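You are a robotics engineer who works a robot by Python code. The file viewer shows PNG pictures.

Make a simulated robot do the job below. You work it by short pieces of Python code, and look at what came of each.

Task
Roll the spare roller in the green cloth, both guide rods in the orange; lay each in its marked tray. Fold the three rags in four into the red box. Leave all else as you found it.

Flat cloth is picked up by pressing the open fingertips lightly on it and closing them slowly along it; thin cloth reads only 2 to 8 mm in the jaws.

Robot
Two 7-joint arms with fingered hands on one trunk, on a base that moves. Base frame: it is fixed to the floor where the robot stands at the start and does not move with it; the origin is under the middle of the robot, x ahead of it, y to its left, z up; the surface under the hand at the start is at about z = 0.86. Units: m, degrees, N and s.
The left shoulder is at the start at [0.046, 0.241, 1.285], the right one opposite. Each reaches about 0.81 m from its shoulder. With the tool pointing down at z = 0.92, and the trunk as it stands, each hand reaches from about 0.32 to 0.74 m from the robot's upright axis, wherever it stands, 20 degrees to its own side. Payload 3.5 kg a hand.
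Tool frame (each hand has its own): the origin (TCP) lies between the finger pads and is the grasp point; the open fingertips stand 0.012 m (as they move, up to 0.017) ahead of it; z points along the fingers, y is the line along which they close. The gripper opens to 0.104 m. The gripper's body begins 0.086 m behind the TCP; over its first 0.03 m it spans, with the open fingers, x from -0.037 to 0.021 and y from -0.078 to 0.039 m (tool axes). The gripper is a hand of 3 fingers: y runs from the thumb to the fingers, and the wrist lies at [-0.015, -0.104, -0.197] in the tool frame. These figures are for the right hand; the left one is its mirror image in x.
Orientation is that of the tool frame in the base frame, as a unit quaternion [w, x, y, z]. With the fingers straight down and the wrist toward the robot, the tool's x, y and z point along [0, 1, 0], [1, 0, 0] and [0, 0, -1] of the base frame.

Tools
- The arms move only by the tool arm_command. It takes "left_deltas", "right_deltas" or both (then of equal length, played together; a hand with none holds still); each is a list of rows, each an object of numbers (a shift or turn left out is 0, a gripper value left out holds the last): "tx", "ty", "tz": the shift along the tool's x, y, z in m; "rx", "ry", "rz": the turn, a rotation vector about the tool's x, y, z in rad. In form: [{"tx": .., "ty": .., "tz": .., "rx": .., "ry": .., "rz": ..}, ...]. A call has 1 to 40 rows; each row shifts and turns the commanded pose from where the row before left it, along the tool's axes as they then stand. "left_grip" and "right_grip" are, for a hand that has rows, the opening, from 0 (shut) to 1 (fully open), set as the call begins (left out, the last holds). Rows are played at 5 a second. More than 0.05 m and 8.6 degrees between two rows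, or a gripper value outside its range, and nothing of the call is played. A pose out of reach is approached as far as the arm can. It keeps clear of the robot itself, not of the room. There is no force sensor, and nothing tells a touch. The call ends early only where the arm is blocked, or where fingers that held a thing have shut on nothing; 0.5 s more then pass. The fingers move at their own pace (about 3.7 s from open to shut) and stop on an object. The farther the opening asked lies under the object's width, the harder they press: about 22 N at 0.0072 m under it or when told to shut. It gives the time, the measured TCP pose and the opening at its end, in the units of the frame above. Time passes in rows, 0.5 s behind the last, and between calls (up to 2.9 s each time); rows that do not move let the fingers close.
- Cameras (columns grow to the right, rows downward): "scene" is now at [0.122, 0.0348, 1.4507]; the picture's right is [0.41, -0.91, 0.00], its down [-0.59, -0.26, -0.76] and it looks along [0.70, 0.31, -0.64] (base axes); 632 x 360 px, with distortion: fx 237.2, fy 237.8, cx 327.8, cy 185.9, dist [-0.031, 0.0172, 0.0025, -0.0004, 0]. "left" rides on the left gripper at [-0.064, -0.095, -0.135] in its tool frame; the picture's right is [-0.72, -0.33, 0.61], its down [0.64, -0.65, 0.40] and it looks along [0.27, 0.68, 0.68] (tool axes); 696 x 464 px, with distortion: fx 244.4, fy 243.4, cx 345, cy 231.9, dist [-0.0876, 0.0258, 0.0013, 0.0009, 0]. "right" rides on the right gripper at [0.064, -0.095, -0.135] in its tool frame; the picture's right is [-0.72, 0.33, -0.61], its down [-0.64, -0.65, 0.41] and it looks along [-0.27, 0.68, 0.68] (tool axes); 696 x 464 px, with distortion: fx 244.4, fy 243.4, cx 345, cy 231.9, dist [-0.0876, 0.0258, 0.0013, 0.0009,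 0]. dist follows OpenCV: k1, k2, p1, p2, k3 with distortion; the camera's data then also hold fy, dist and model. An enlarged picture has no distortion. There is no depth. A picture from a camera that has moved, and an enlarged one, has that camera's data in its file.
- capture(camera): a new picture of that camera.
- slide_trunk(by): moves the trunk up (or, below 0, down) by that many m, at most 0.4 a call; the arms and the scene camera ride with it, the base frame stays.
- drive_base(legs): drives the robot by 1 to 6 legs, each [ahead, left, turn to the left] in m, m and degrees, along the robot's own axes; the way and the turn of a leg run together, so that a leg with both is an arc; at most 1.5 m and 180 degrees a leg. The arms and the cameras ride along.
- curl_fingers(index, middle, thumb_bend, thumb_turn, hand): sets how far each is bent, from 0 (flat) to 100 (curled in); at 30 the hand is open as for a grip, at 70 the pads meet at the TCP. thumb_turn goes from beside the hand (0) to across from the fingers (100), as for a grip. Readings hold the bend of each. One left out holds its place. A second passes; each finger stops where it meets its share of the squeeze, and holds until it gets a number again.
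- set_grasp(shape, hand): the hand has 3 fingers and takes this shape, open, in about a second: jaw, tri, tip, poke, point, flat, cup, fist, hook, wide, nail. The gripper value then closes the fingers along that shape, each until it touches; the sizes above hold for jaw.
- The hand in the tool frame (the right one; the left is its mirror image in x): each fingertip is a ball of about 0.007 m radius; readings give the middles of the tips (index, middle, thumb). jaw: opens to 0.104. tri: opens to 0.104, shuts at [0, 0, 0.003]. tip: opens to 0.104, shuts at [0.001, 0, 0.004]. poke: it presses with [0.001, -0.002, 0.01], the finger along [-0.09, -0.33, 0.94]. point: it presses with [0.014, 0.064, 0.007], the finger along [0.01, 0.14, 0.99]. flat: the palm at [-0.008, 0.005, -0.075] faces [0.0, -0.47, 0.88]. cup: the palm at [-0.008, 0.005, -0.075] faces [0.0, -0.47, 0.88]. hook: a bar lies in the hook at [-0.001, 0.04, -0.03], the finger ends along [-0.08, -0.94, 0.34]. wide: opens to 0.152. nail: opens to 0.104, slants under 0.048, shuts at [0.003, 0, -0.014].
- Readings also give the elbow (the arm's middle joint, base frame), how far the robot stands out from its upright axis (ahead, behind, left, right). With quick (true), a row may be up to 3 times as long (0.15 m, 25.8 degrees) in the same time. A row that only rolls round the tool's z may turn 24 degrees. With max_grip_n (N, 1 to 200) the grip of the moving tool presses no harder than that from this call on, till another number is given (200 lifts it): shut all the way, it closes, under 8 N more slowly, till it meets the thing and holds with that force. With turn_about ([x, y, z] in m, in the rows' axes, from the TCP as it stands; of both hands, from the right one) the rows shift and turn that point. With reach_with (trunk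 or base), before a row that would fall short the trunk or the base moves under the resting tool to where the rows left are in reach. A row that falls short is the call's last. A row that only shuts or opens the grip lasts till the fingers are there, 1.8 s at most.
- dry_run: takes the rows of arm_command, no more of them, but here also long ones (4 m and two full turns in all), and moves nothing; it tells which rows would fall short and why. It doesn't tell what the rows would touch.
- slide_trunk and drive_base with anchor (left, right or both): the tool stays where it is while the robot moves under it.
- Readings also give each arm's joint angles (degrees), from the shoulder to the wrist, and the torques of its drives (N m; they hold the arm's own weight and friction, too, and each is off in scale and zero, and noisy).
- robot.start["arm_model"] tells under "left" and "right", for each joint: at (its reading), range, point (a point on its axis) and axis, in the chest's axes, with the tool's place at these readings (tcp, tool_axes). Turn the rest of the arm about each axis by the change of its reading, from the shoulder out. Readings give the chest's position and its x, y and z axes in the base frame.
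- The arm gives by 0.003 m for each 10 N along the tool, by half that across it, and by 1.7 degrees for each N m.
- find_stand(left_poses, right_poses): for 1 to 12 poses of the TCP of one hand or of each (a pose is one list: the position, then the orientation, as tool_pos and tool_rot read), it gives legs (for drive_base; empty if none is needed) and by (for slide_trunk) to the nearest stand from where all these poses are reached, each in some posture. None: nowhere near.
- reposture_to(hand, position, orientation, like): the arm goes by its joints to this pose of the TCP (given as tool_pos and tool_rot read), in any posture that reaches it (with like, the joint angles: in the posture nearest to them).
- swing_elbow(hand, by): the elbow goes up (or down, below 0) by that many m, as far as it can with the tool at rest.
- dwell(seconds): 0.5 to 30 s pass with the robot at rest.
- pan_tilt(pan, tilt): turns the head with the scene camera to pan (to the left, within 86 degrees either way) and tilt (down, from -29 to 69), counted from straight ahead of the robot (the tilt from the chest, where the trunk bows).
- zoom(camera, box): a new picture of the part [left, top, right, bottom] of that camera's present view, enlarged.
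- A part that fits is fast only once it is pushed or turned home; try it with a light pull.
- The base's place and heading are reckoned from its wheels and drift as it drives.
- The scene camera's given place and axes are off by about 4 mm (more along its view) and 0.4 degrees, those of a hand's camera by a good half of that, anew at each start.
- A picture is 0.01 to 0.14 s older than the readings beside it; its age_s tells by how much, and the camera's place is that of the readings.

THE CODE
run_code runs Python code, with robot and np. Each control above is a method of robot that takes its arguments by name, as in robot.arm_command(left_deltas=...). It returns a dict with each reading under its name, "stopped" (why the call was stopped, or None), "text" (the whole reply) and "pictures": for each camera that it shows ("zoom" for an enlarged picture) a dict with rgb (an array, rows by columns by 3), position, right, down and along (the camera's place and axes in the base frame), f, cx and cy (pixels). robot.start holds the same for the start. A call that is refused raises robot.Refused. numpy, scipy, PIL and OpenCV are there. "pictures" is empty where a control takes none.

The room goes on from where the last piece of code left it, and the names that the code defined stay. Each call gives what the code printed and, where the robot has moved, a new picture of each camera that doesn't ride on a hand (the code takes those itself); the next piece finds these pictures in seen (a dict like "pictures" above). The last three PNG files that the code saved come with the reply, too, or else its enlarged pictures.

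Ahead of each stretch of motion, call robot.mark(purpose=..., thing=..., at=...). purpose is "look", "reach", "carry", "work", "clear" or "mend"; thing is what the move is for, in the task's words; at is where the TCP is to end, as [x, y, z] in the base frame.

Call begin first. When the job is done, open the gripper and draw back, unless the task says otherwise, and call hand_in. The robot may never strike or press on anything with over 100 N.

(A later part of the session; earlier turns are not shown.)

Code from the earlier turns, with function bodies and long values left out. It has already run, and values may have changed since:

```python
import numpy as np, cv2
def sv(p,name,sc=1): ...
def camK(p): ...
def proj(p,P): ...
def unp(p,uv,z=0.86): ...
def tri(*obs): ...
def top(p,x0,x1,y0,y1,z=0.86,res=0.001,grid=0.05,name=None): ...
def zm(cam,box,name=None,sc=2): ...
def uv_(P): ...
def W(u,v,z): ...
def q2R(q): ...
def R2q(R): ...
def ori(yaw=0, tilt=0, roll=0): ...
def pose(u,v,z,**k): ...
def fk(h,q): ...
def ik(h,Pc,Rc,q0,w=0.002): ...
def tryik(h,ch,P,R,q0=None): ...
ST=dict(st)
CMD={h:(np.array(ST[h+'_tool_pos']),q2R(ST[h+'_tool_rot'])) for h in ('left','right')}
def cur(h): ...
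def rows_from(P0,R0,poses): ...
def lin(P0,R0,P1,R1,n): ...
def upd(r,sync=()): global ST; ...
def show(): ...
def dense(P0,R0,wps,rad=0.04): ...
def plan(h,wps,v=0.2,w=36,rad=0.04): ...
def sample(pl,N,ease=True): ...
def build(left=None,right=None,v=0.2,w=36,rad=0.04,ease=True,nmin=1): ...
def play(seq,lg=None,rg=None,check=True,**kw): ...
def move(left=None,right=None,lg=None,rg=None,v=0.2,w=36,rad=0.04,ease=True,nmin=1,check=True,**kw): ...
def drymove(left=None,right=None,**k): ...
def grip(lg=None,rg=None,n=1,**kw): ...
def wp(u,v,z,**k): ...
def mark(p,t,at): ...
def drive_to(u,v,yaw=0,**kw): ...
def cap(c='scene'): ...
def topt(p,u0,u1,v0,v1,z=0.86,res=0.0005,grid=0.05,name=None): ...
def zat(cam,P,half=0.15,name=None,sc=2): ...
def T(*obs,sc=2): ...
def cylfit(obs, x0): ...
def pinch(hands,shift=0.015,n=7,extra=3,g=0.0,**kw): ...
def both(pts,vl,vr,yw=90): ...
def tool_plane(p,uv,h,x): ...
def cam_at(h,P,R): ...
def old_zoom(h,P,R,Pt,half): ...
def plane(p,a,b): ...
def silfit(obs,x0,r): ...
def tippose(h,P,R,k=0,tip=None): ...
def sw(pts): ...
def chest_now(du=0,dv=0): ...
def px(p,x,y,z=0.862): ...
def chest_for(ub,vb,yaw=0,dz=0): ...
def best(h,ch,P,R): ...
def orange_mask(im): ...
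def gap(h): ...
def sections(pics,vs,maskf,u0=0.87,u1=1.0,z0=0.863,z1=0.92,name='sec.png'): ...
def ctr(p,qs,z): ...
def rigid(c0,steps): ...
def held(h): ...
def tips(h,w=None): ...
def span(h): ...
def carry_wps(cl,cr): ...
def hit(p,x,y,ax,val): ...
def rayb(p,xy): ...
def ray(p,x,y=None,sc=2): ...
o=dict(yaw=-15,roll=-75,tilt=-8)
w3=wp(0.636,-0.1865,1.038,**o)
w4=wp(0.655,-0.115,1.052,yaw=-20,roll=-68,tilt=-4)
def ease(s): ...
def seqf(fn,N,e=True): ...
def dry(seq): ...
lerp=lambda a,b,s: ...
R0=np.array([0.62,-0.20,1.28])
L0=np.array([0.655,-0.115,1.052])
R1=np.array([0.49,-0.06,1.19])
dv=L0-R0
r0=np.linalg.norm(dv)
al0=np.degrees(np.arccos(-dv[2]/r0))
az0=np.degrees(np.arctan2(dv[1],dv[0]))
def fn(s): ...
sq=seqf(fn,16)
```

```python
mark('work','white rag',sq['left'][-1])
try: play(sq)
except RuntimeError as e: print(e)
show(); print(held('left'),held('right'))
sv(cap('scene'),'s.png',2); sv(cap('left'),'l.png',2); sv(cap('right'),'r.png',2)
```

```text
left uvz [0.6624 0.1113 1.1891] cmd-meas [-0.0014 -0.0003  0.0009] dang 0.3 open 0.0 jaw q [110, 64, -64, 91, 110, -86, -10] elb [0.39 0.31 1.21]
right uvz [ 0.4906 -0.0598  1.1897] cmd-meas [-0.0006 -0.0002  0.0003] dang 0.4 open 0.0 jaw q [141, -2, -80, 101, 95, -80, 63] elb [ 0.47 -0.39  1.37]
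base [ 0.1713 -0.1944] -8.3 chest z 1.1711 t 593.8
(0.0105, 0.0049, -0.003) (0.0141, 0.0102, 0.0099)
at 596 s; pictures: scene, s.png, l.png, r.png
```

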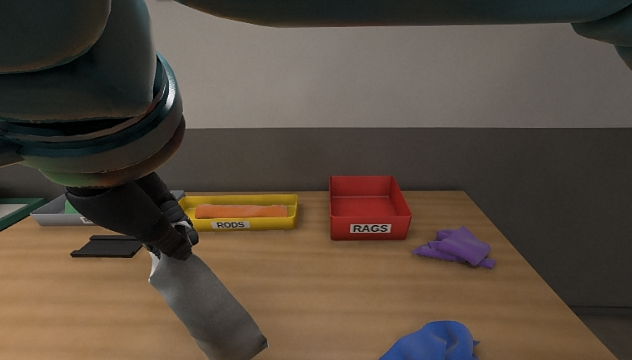

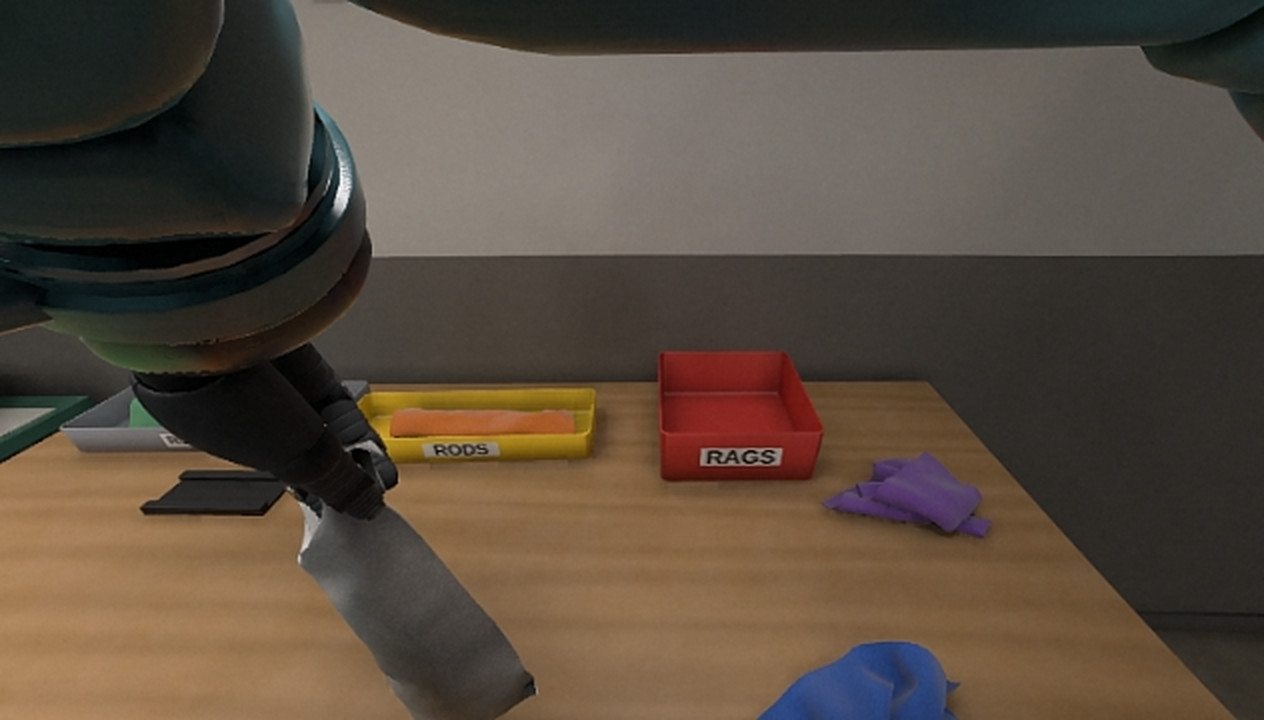

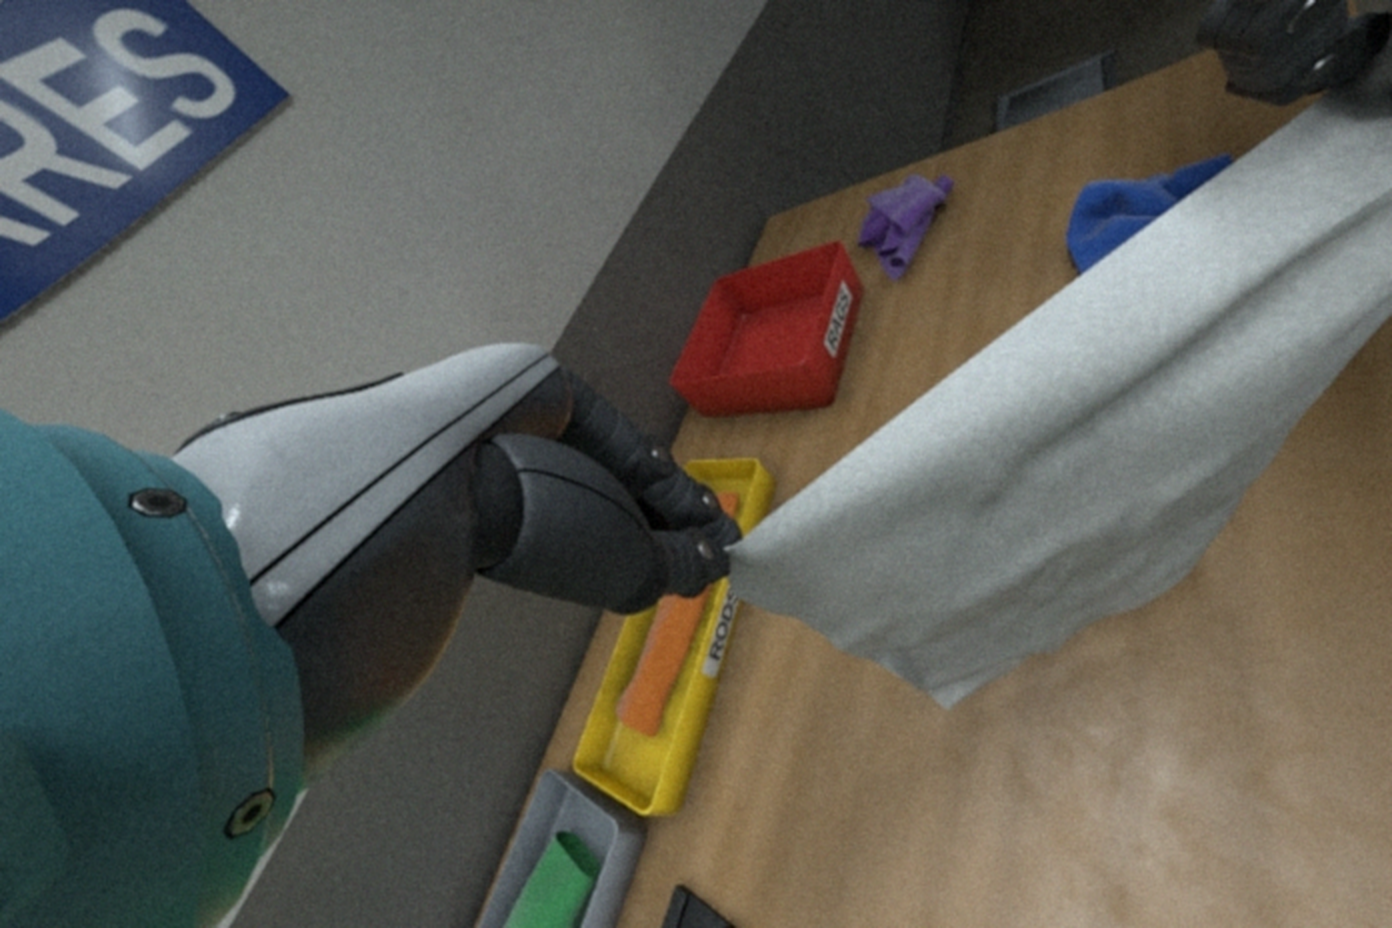

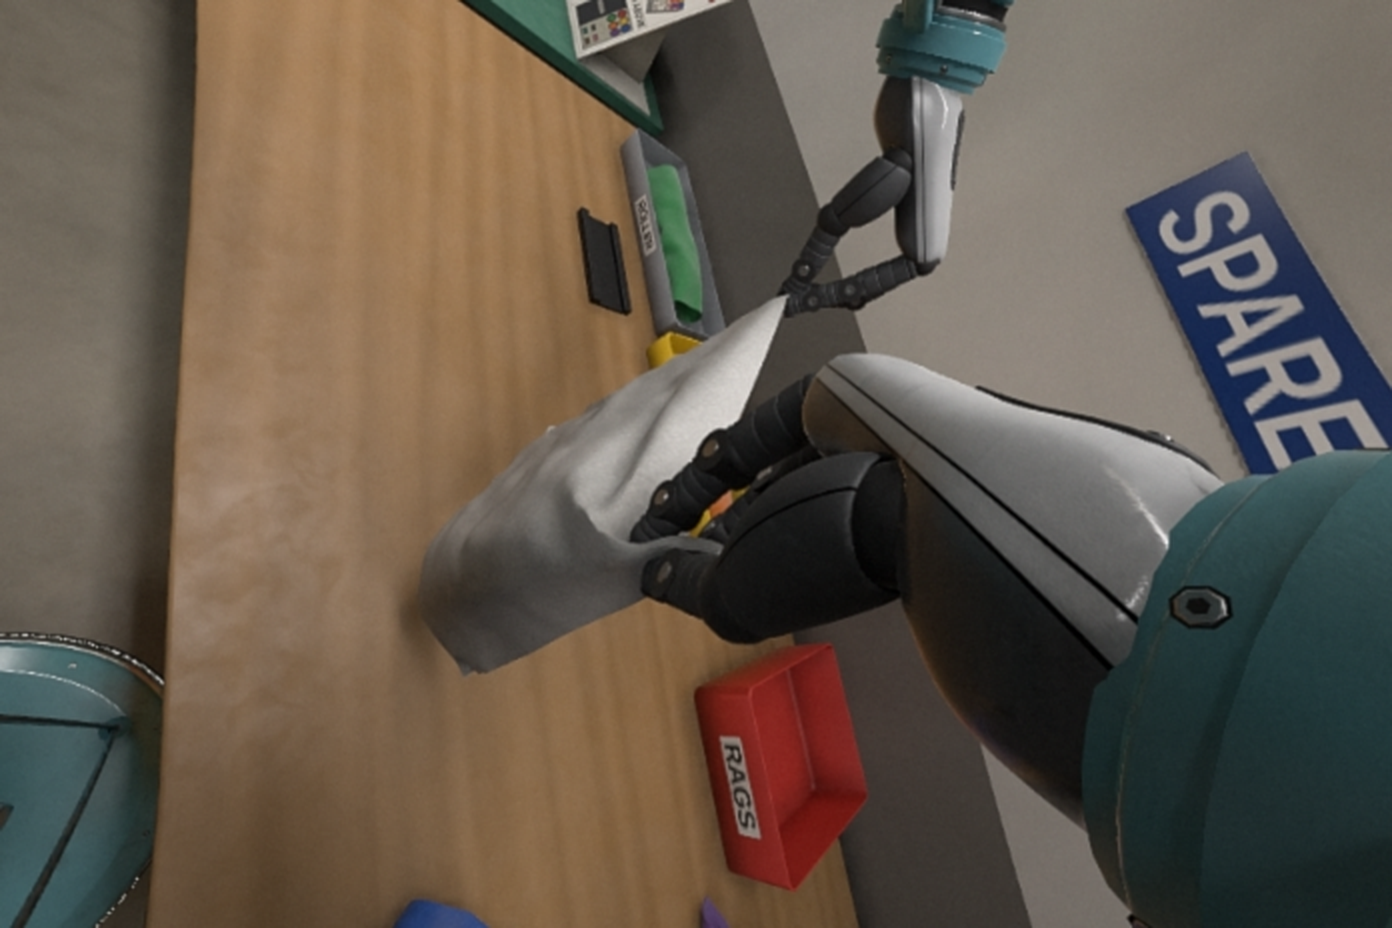

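```python
ps=cap('scene'); pl=cap('left'); pr=cap('right')
BR=T((ps,(535,690)),(pr,(470,672)))
BL=T((pl,(945,708)),(pr,(551,427)))
a=zat('right',BR,0.2,'r.png'); b=zat('scene',BR+np.array([0,0,.08]),0.2,'s.png'); c=zat('left',(BR+BL)/2,0.25,'l.png')
```

```text
[ 0.5139 -0.1028  0.9578] [0.0012, 0.0012]
[0.6418 0.1093 0.9074] [0.0008, 0.0008]
at 596 s; pictures: r.png, s.png, l.png
```

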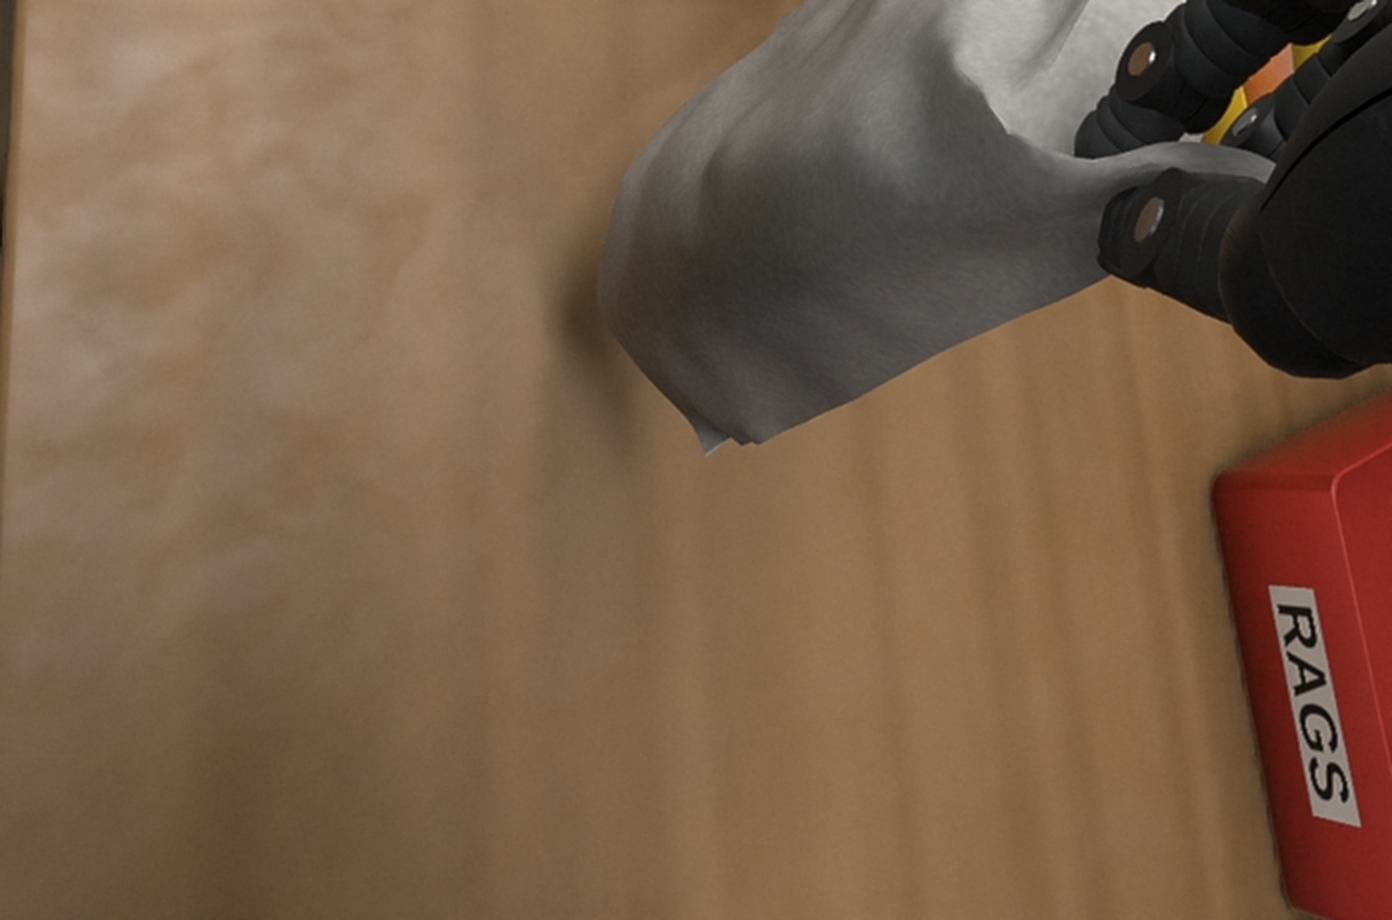

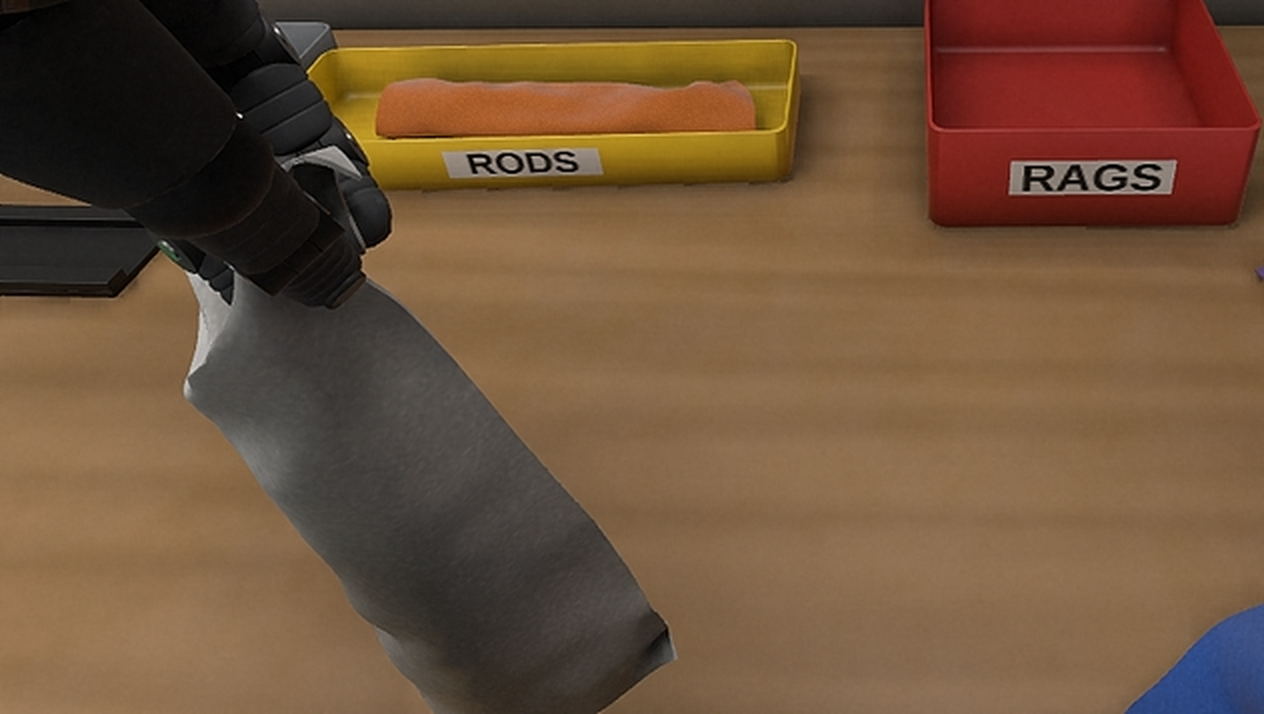

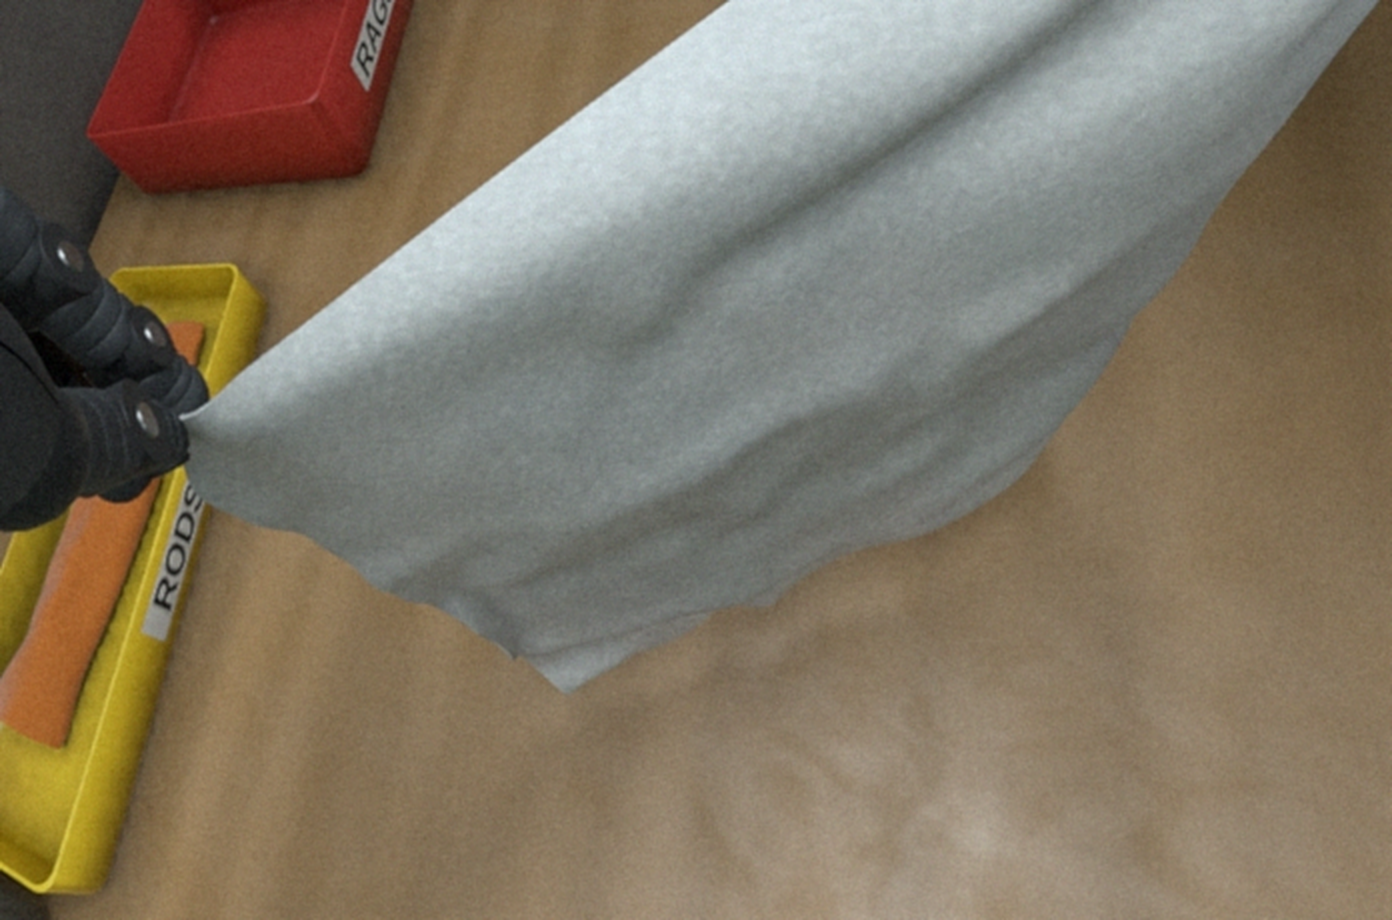

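```python
from scipy.interpolate import PchipInterpolator as PC
E2=np.array([1,1,0])/2**.5; D2=np.array([1,-1,0])/2**.5
Lc=uv_(CMD['left'][0]); Rc=uv_(CMD['right'][0]); print(Lc,Rc)
tt=[0,.17,.38,.6,.8,1]
sL=PC(tt,[0,.018,.09,.165,.225,.275]); hL=PC(tt,[.33,.285,.235,.185,.145,.115])
ds=PC(tt,[0,0,-.008,-.016,-.022,-.026]); dh=PC(tt,[0,-.036,-.037,-.033,-.030,-.027])
yR=PC(tt,[45,25,15,15,20,25])
def fn(t):
    Ll=Lc+D2*sL(t); Ll[2]=0.86+hL(t)
    Rr=Rc+D2*(sL(t)+ds(t))+E2*0.002*min(1,t*6); Rr[2]=0.86+hL(t)+dh(t)
    return {'left':wp(*Ll,yaw=-45,roll=-5,tilt=5-5*t),'right':wp(*Rr,yaw=float(yR(t)),roll=-10+10*t)}
sq=seqf(fn,20)
print([round(float(np.linalg.norm(a[0]-b[0])),3) for a,b in zip(sq['left'],sq['right'])])
print(dry(sq))
```

```text
[0.661 0.111 1.19 ] [ 0.49 -0.06  1.19]
[0.242, 0.242, 0.242, 0.243, 0.243, 0.243, 0.243, 0.243, 0.243, 0.243, 0.243, 0.243, 0.243, 0.243, 0.243, 0.243, 0.243, 0.243, 0.243, 0.243]
every row is in reach
left fingertips at the last pose, as now bent (base frame): [[0.828, -0.224, 0.971], [0.84, -0.207, 0.971], [0.832, -0.216, 0.972]]
right fingertips at the last pose, as now bent (base frame): [[0.625, -0.324, 0.944], [0.631, -0.346, 0.945], [0.618, -0.337, 0.946]]
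at 596 s; pictures: scene
```

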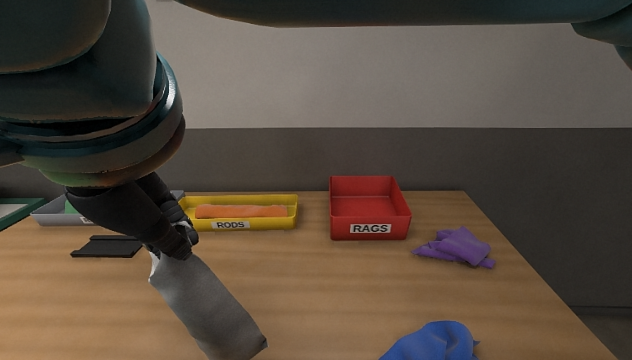

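```python
mark('work','white rag',sq['left'][-1])
try: play(sq)
except RuntimeError as e: print(e)
upd(robot.pan_tilt(pan=10,tilt=55))
show(); print(held('left'),held('right'))
ps=cap('scene'); pl=cap('left'); pr=cap('right')
sv(ps,'s.png',2); sv(pl,'l.png',2); sv(pr,'r.png',2)
```

```text
left uvz [ 0.8559 -0.083   0.9742] cmd-meas [-0.0004 -0.0005  0.0008] dang 0.4 open 0.0 jaw q [94, 16, -75, 42, 95, -63, -23] elb [0.54 0.1  1.15]
right uvz [ 0.6673 -0.2344  0.9482] cmd-meas [ 0.0002 -0.0003 -0.0002] dang 0.2 open 0.0 jaw q [114, 28, -112, 115, 59, -56, 76] elb [ 0.52 -0.55  1.23]
base [ 0.1713 -0.1944] -8.3 chest z 1.1694 t 601.6
(0.0105, 0.0049, -0.003) (0.0138, 0.0083, 0.0082)
at 602 s; pictures: scene, s.png, l.png, r.png
```

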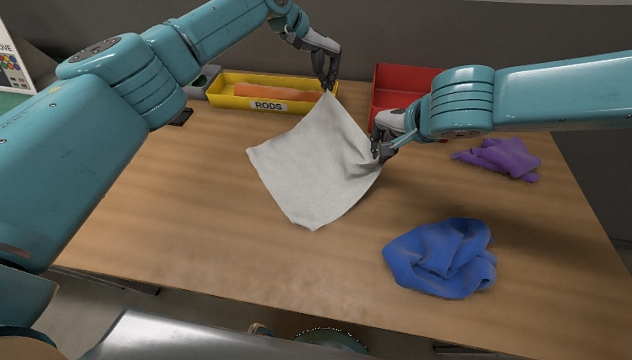

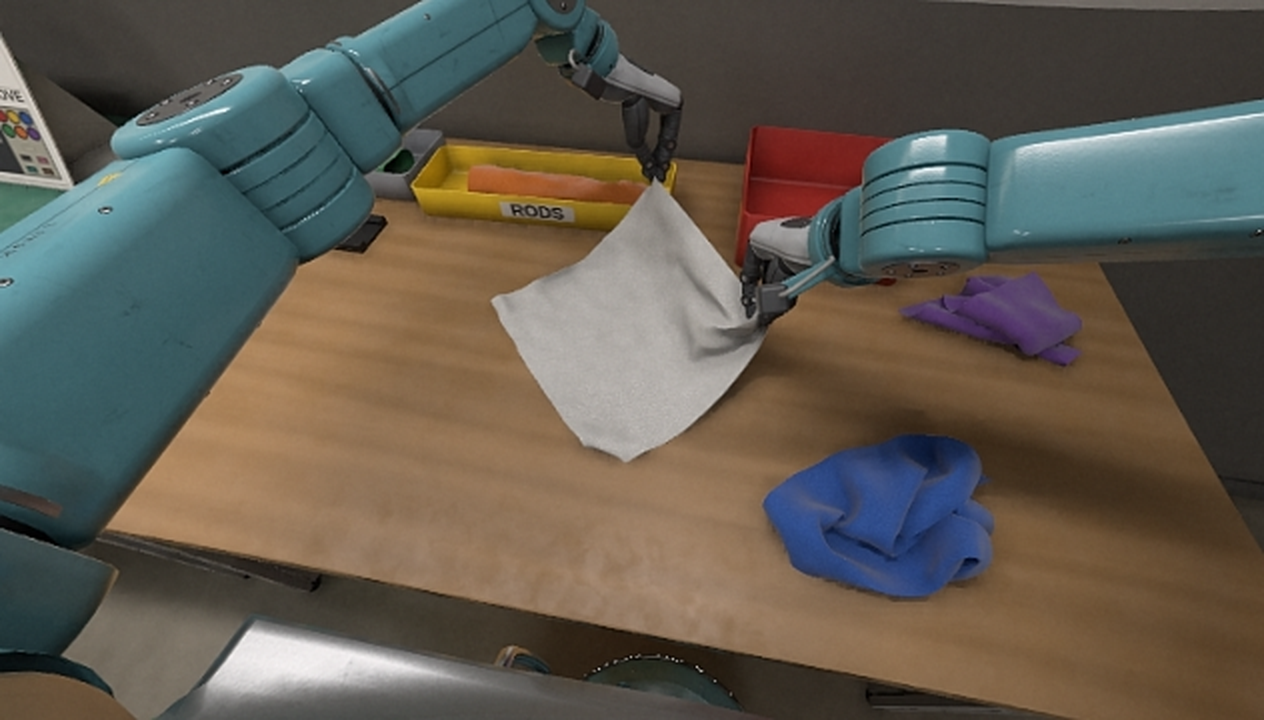

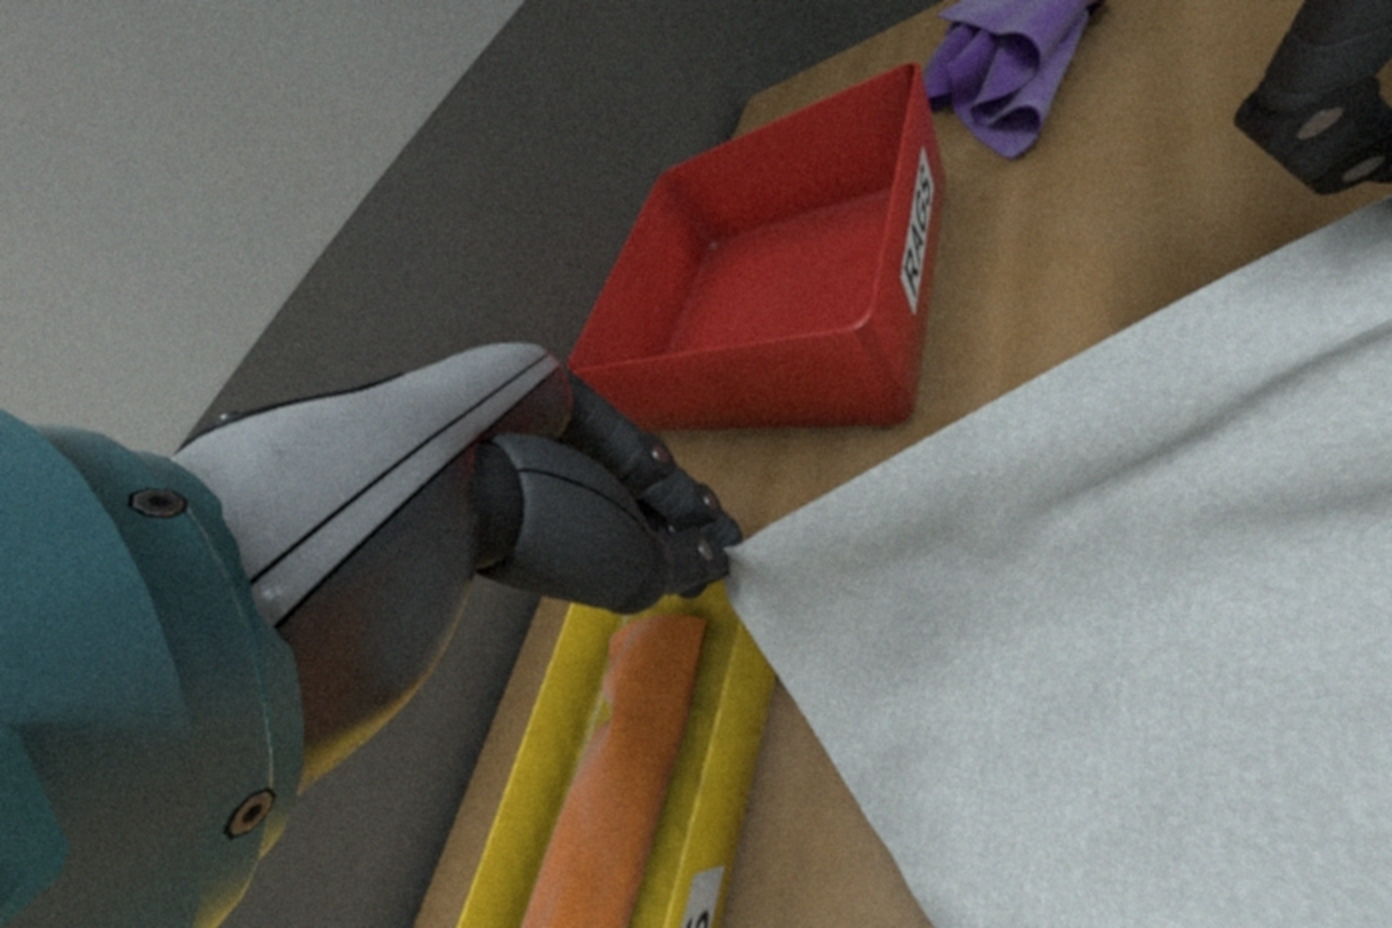

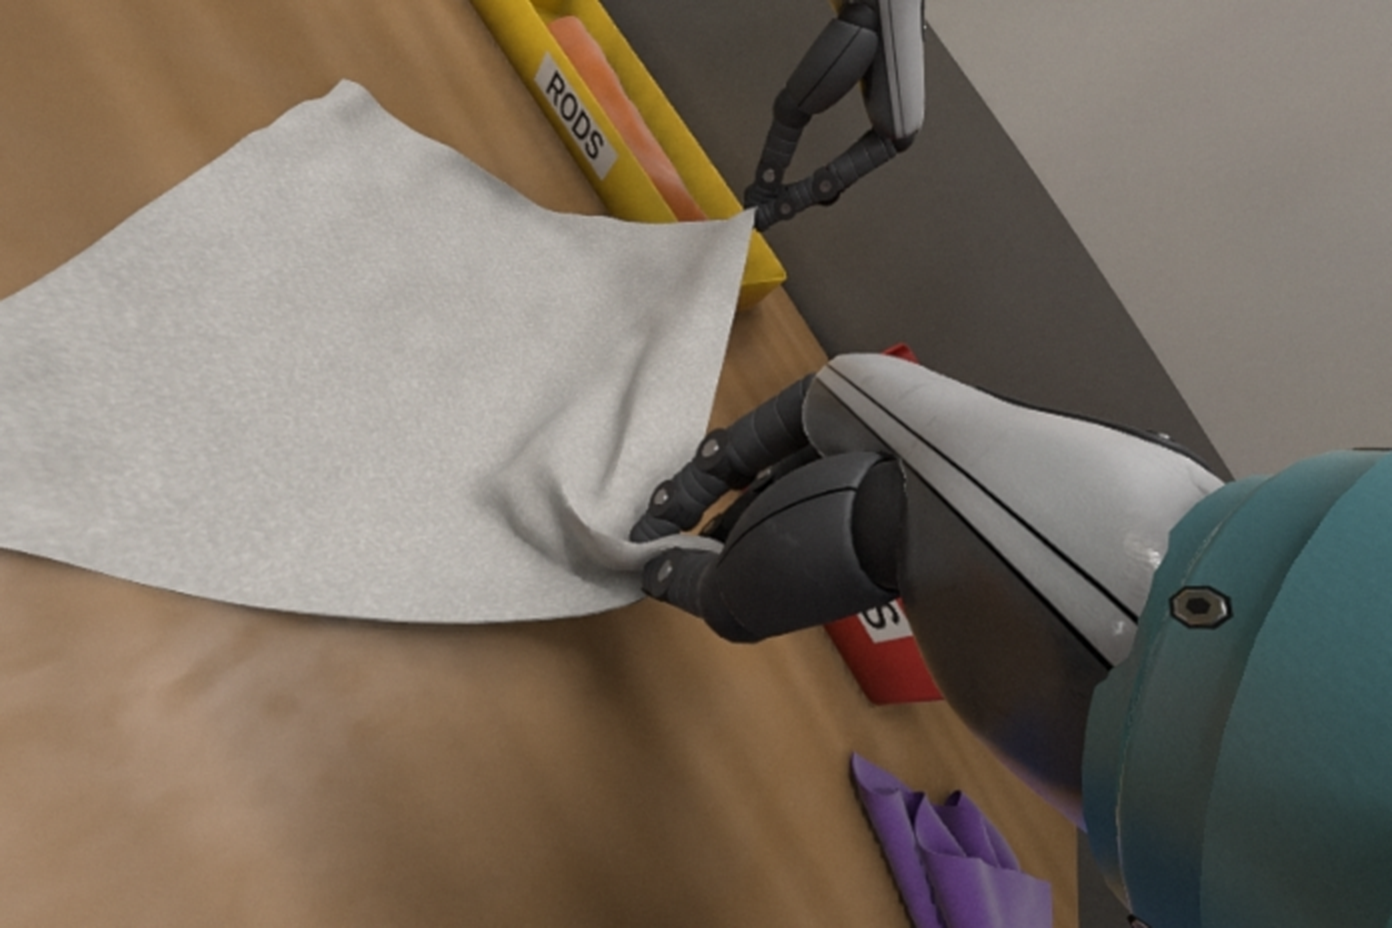

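```python
z1=zat('scene',W(0.66,-0.08,0.87),0.25,'s.png')
topt(z1,0.48,0.88,-0.32,0.16,z=0.863,name='t.png')
print(px(ps,492,302,0.863),px(ps,626,462,0.863))
T((ps,(492,302)),(pr,(343,80)))
zr=zat('right',cur('right')[0],0.06,'r.png')
```

```text
[0.7023 0.1047 0.863 ] [ 0.5172 -0.1146  0.863 ]
[0.7018 0.104  0.865 ] [0.001, 0.001]
at 602 s; pictures: s.png, t.png, r.png
```

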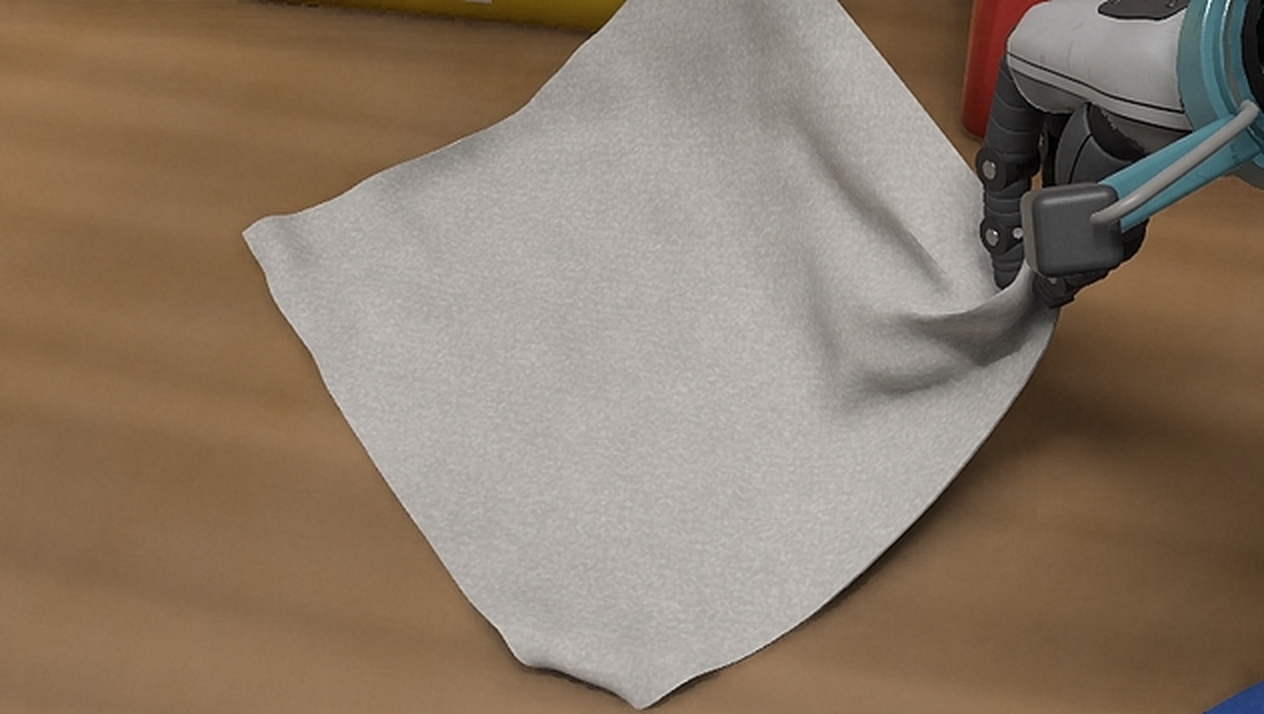

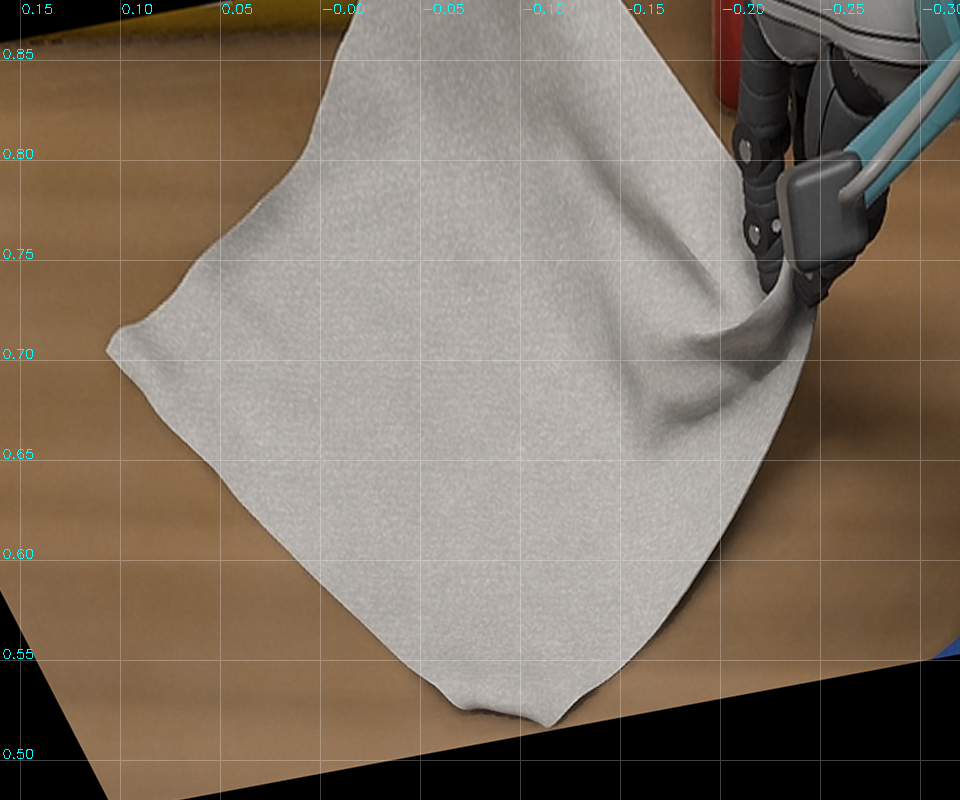

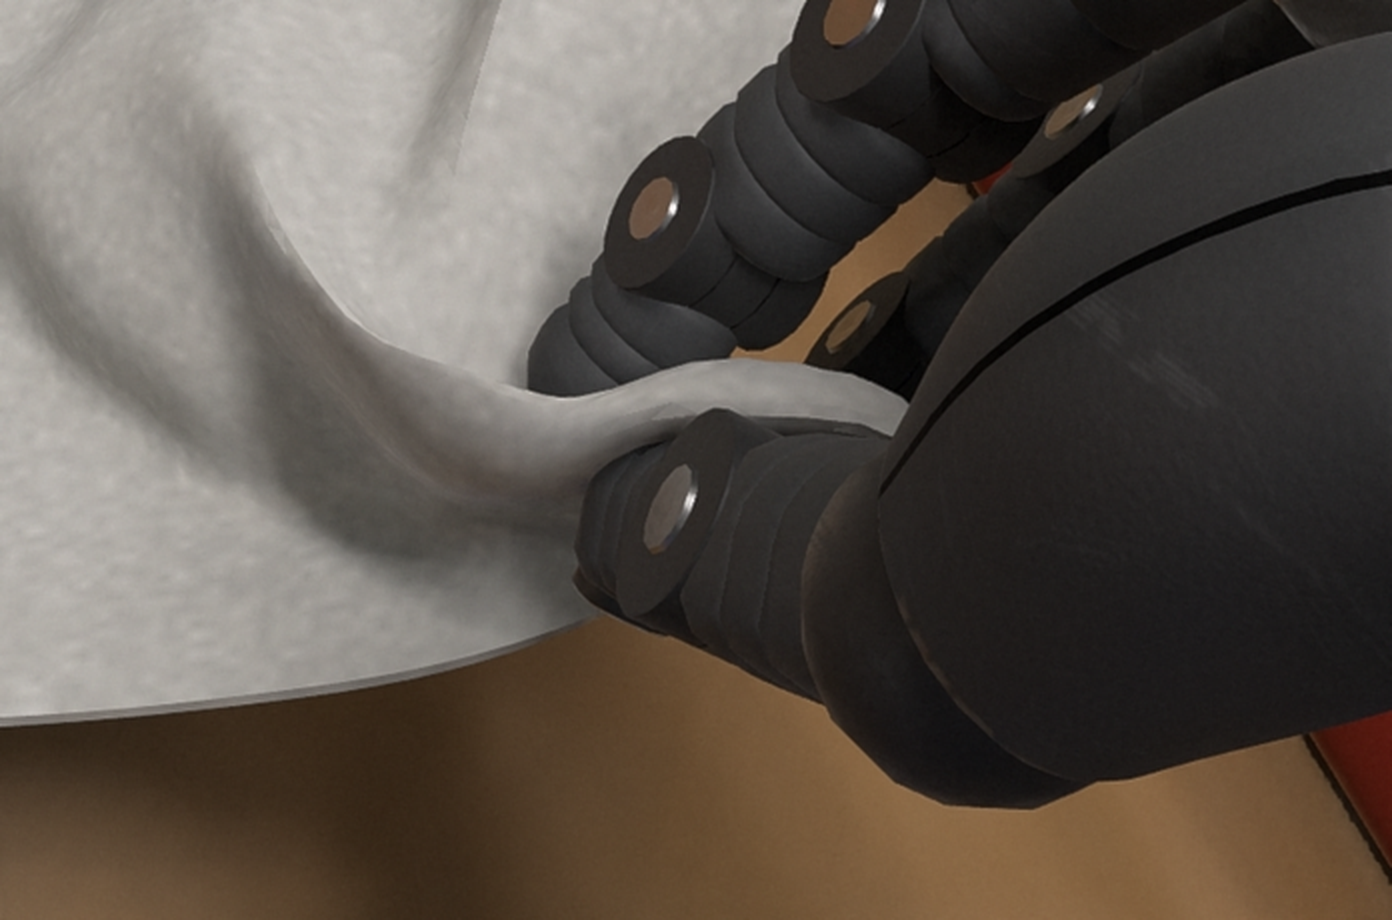

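```python
def frame(CL,CR):
    CL=np.array([*CL[:2],0.]);CR=np.array([*CR[:2],0.]); e=(CL-CR)/np.linalg.norm(CL-CR); d=np.array([e[1],-e[0],0]); return CL,e,d
CL,e_,d_=frame((0.703,0.105),(0.517,-0.115))
def xy_(P): q=np.array([P[0],P[1],0])-CL; return -q@e_, q@d_
def at_(x,s,h): P=CL-e_*x+d_*s; P[2]=0.86+h; return P
Lc=uv_(CMD['left'][0]); Rc=uv_(CMD['right'][0]); (xl,sl),(xr,sr)=xy_(Lc),xy_(Rc); print(xl,sl,xr,sr)
tt=[0,.35,.63,.85,1]
fL=PC(tt,[[xl,sl,.115],[.028,.148,.118],[.016,.075,.092],[.012,.027,.05],[.011,.005,.021]])
fR=PC(tt,[[xr,sr,.088],[.266,.152,.09],[.253,.095,.072],[.249,.056,.042],[.248,.038,.021]])
def fn(t):
    return {'left':wp(*at_(*fL(t)),yaw=-45+5*t,roll=-5+5*t,tilt=25*t),'right':wp(*at_(*fR(t)),yaw=25+65*t,roll=-42*t**1.3)}
sq=seqf(fn,18)
print([round(float(np.linalg.norm(a[0]-b[0])),3) for a,b in zip(sq['left'],sq['right'])])
print(dry(sq))
```

```text
0.04548921520202749 0.23815799650715835 0.2823316518036865 0.192211285802374
[0.242, 0.241, 0.241, 0.24, 0.24, 0.24, 0.24, 0.24, 0.239, 0.239, 0.239, 0.239, 0.239, 0.239, 0.239, 0.239, 0.239, 0.239]
every row is in reach
left fingertips at the last pose, as now bent (base frame): [[0.704, -0.026, 0.879], [0.714, -0.008, 0.877], [0.707, -0.017, 0.878]]
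right fingertips at the last pose, as now bent (base frame): [[0.543, -0.19, 0.871], [0.559, -0.192, 0.887], [0.548, -0.2, 0.88]]
at 602 s; pictures: scene
```

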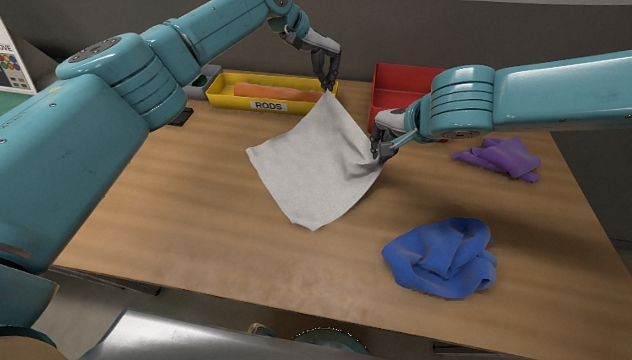

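```python
fR=PC(tt,[[xr,sr,.088],[.266,.152,.09],[.253,.095,.074],[.249,.056,.045],[.248,.038,.026]])
sq=seqf(fn,18)
mark('work','white rag',sq['left'][-1])
try: play(sq)
except RuntimeError as e: print(e)
show(); print(held('left'),held('right'))
z1=zat('scene',W(0.64,-0.05,0.87),0.25,'s.png')
zr=zat('right',cur('right')[0],0.12,'r.png'); zl=zat('left',cur('left')[0],0.15,'l.png')
```

```text
left uvz [0.7008 0.0942 0.88  ] cmd-meas [-0.0011 -0.0008  0.001 ] dang 0.3 open 0.0 jaw q [57, 73, -69, 104, 110, -15, -40] elb [0.33 0.33 1.1 ]
right uvz [ 0.571  -0.1087  0.8863] cmd-meas [ 0.0009 -0.0002 -0.0003] dang 0.3 open 0.0 jaw q [100, 8, -118, 123, 15, -61, 43] elb [ 0.55 -0.45  1.16]
base [ 0.1712 -0.1944] -8.3 chest z 1.171 t 605.7
(0.0105, 0.0049, -0.003) (0.0153, 0.0092, 0.0091)
at 606 s; pictures: scene, s.png, r.png, l.png
```

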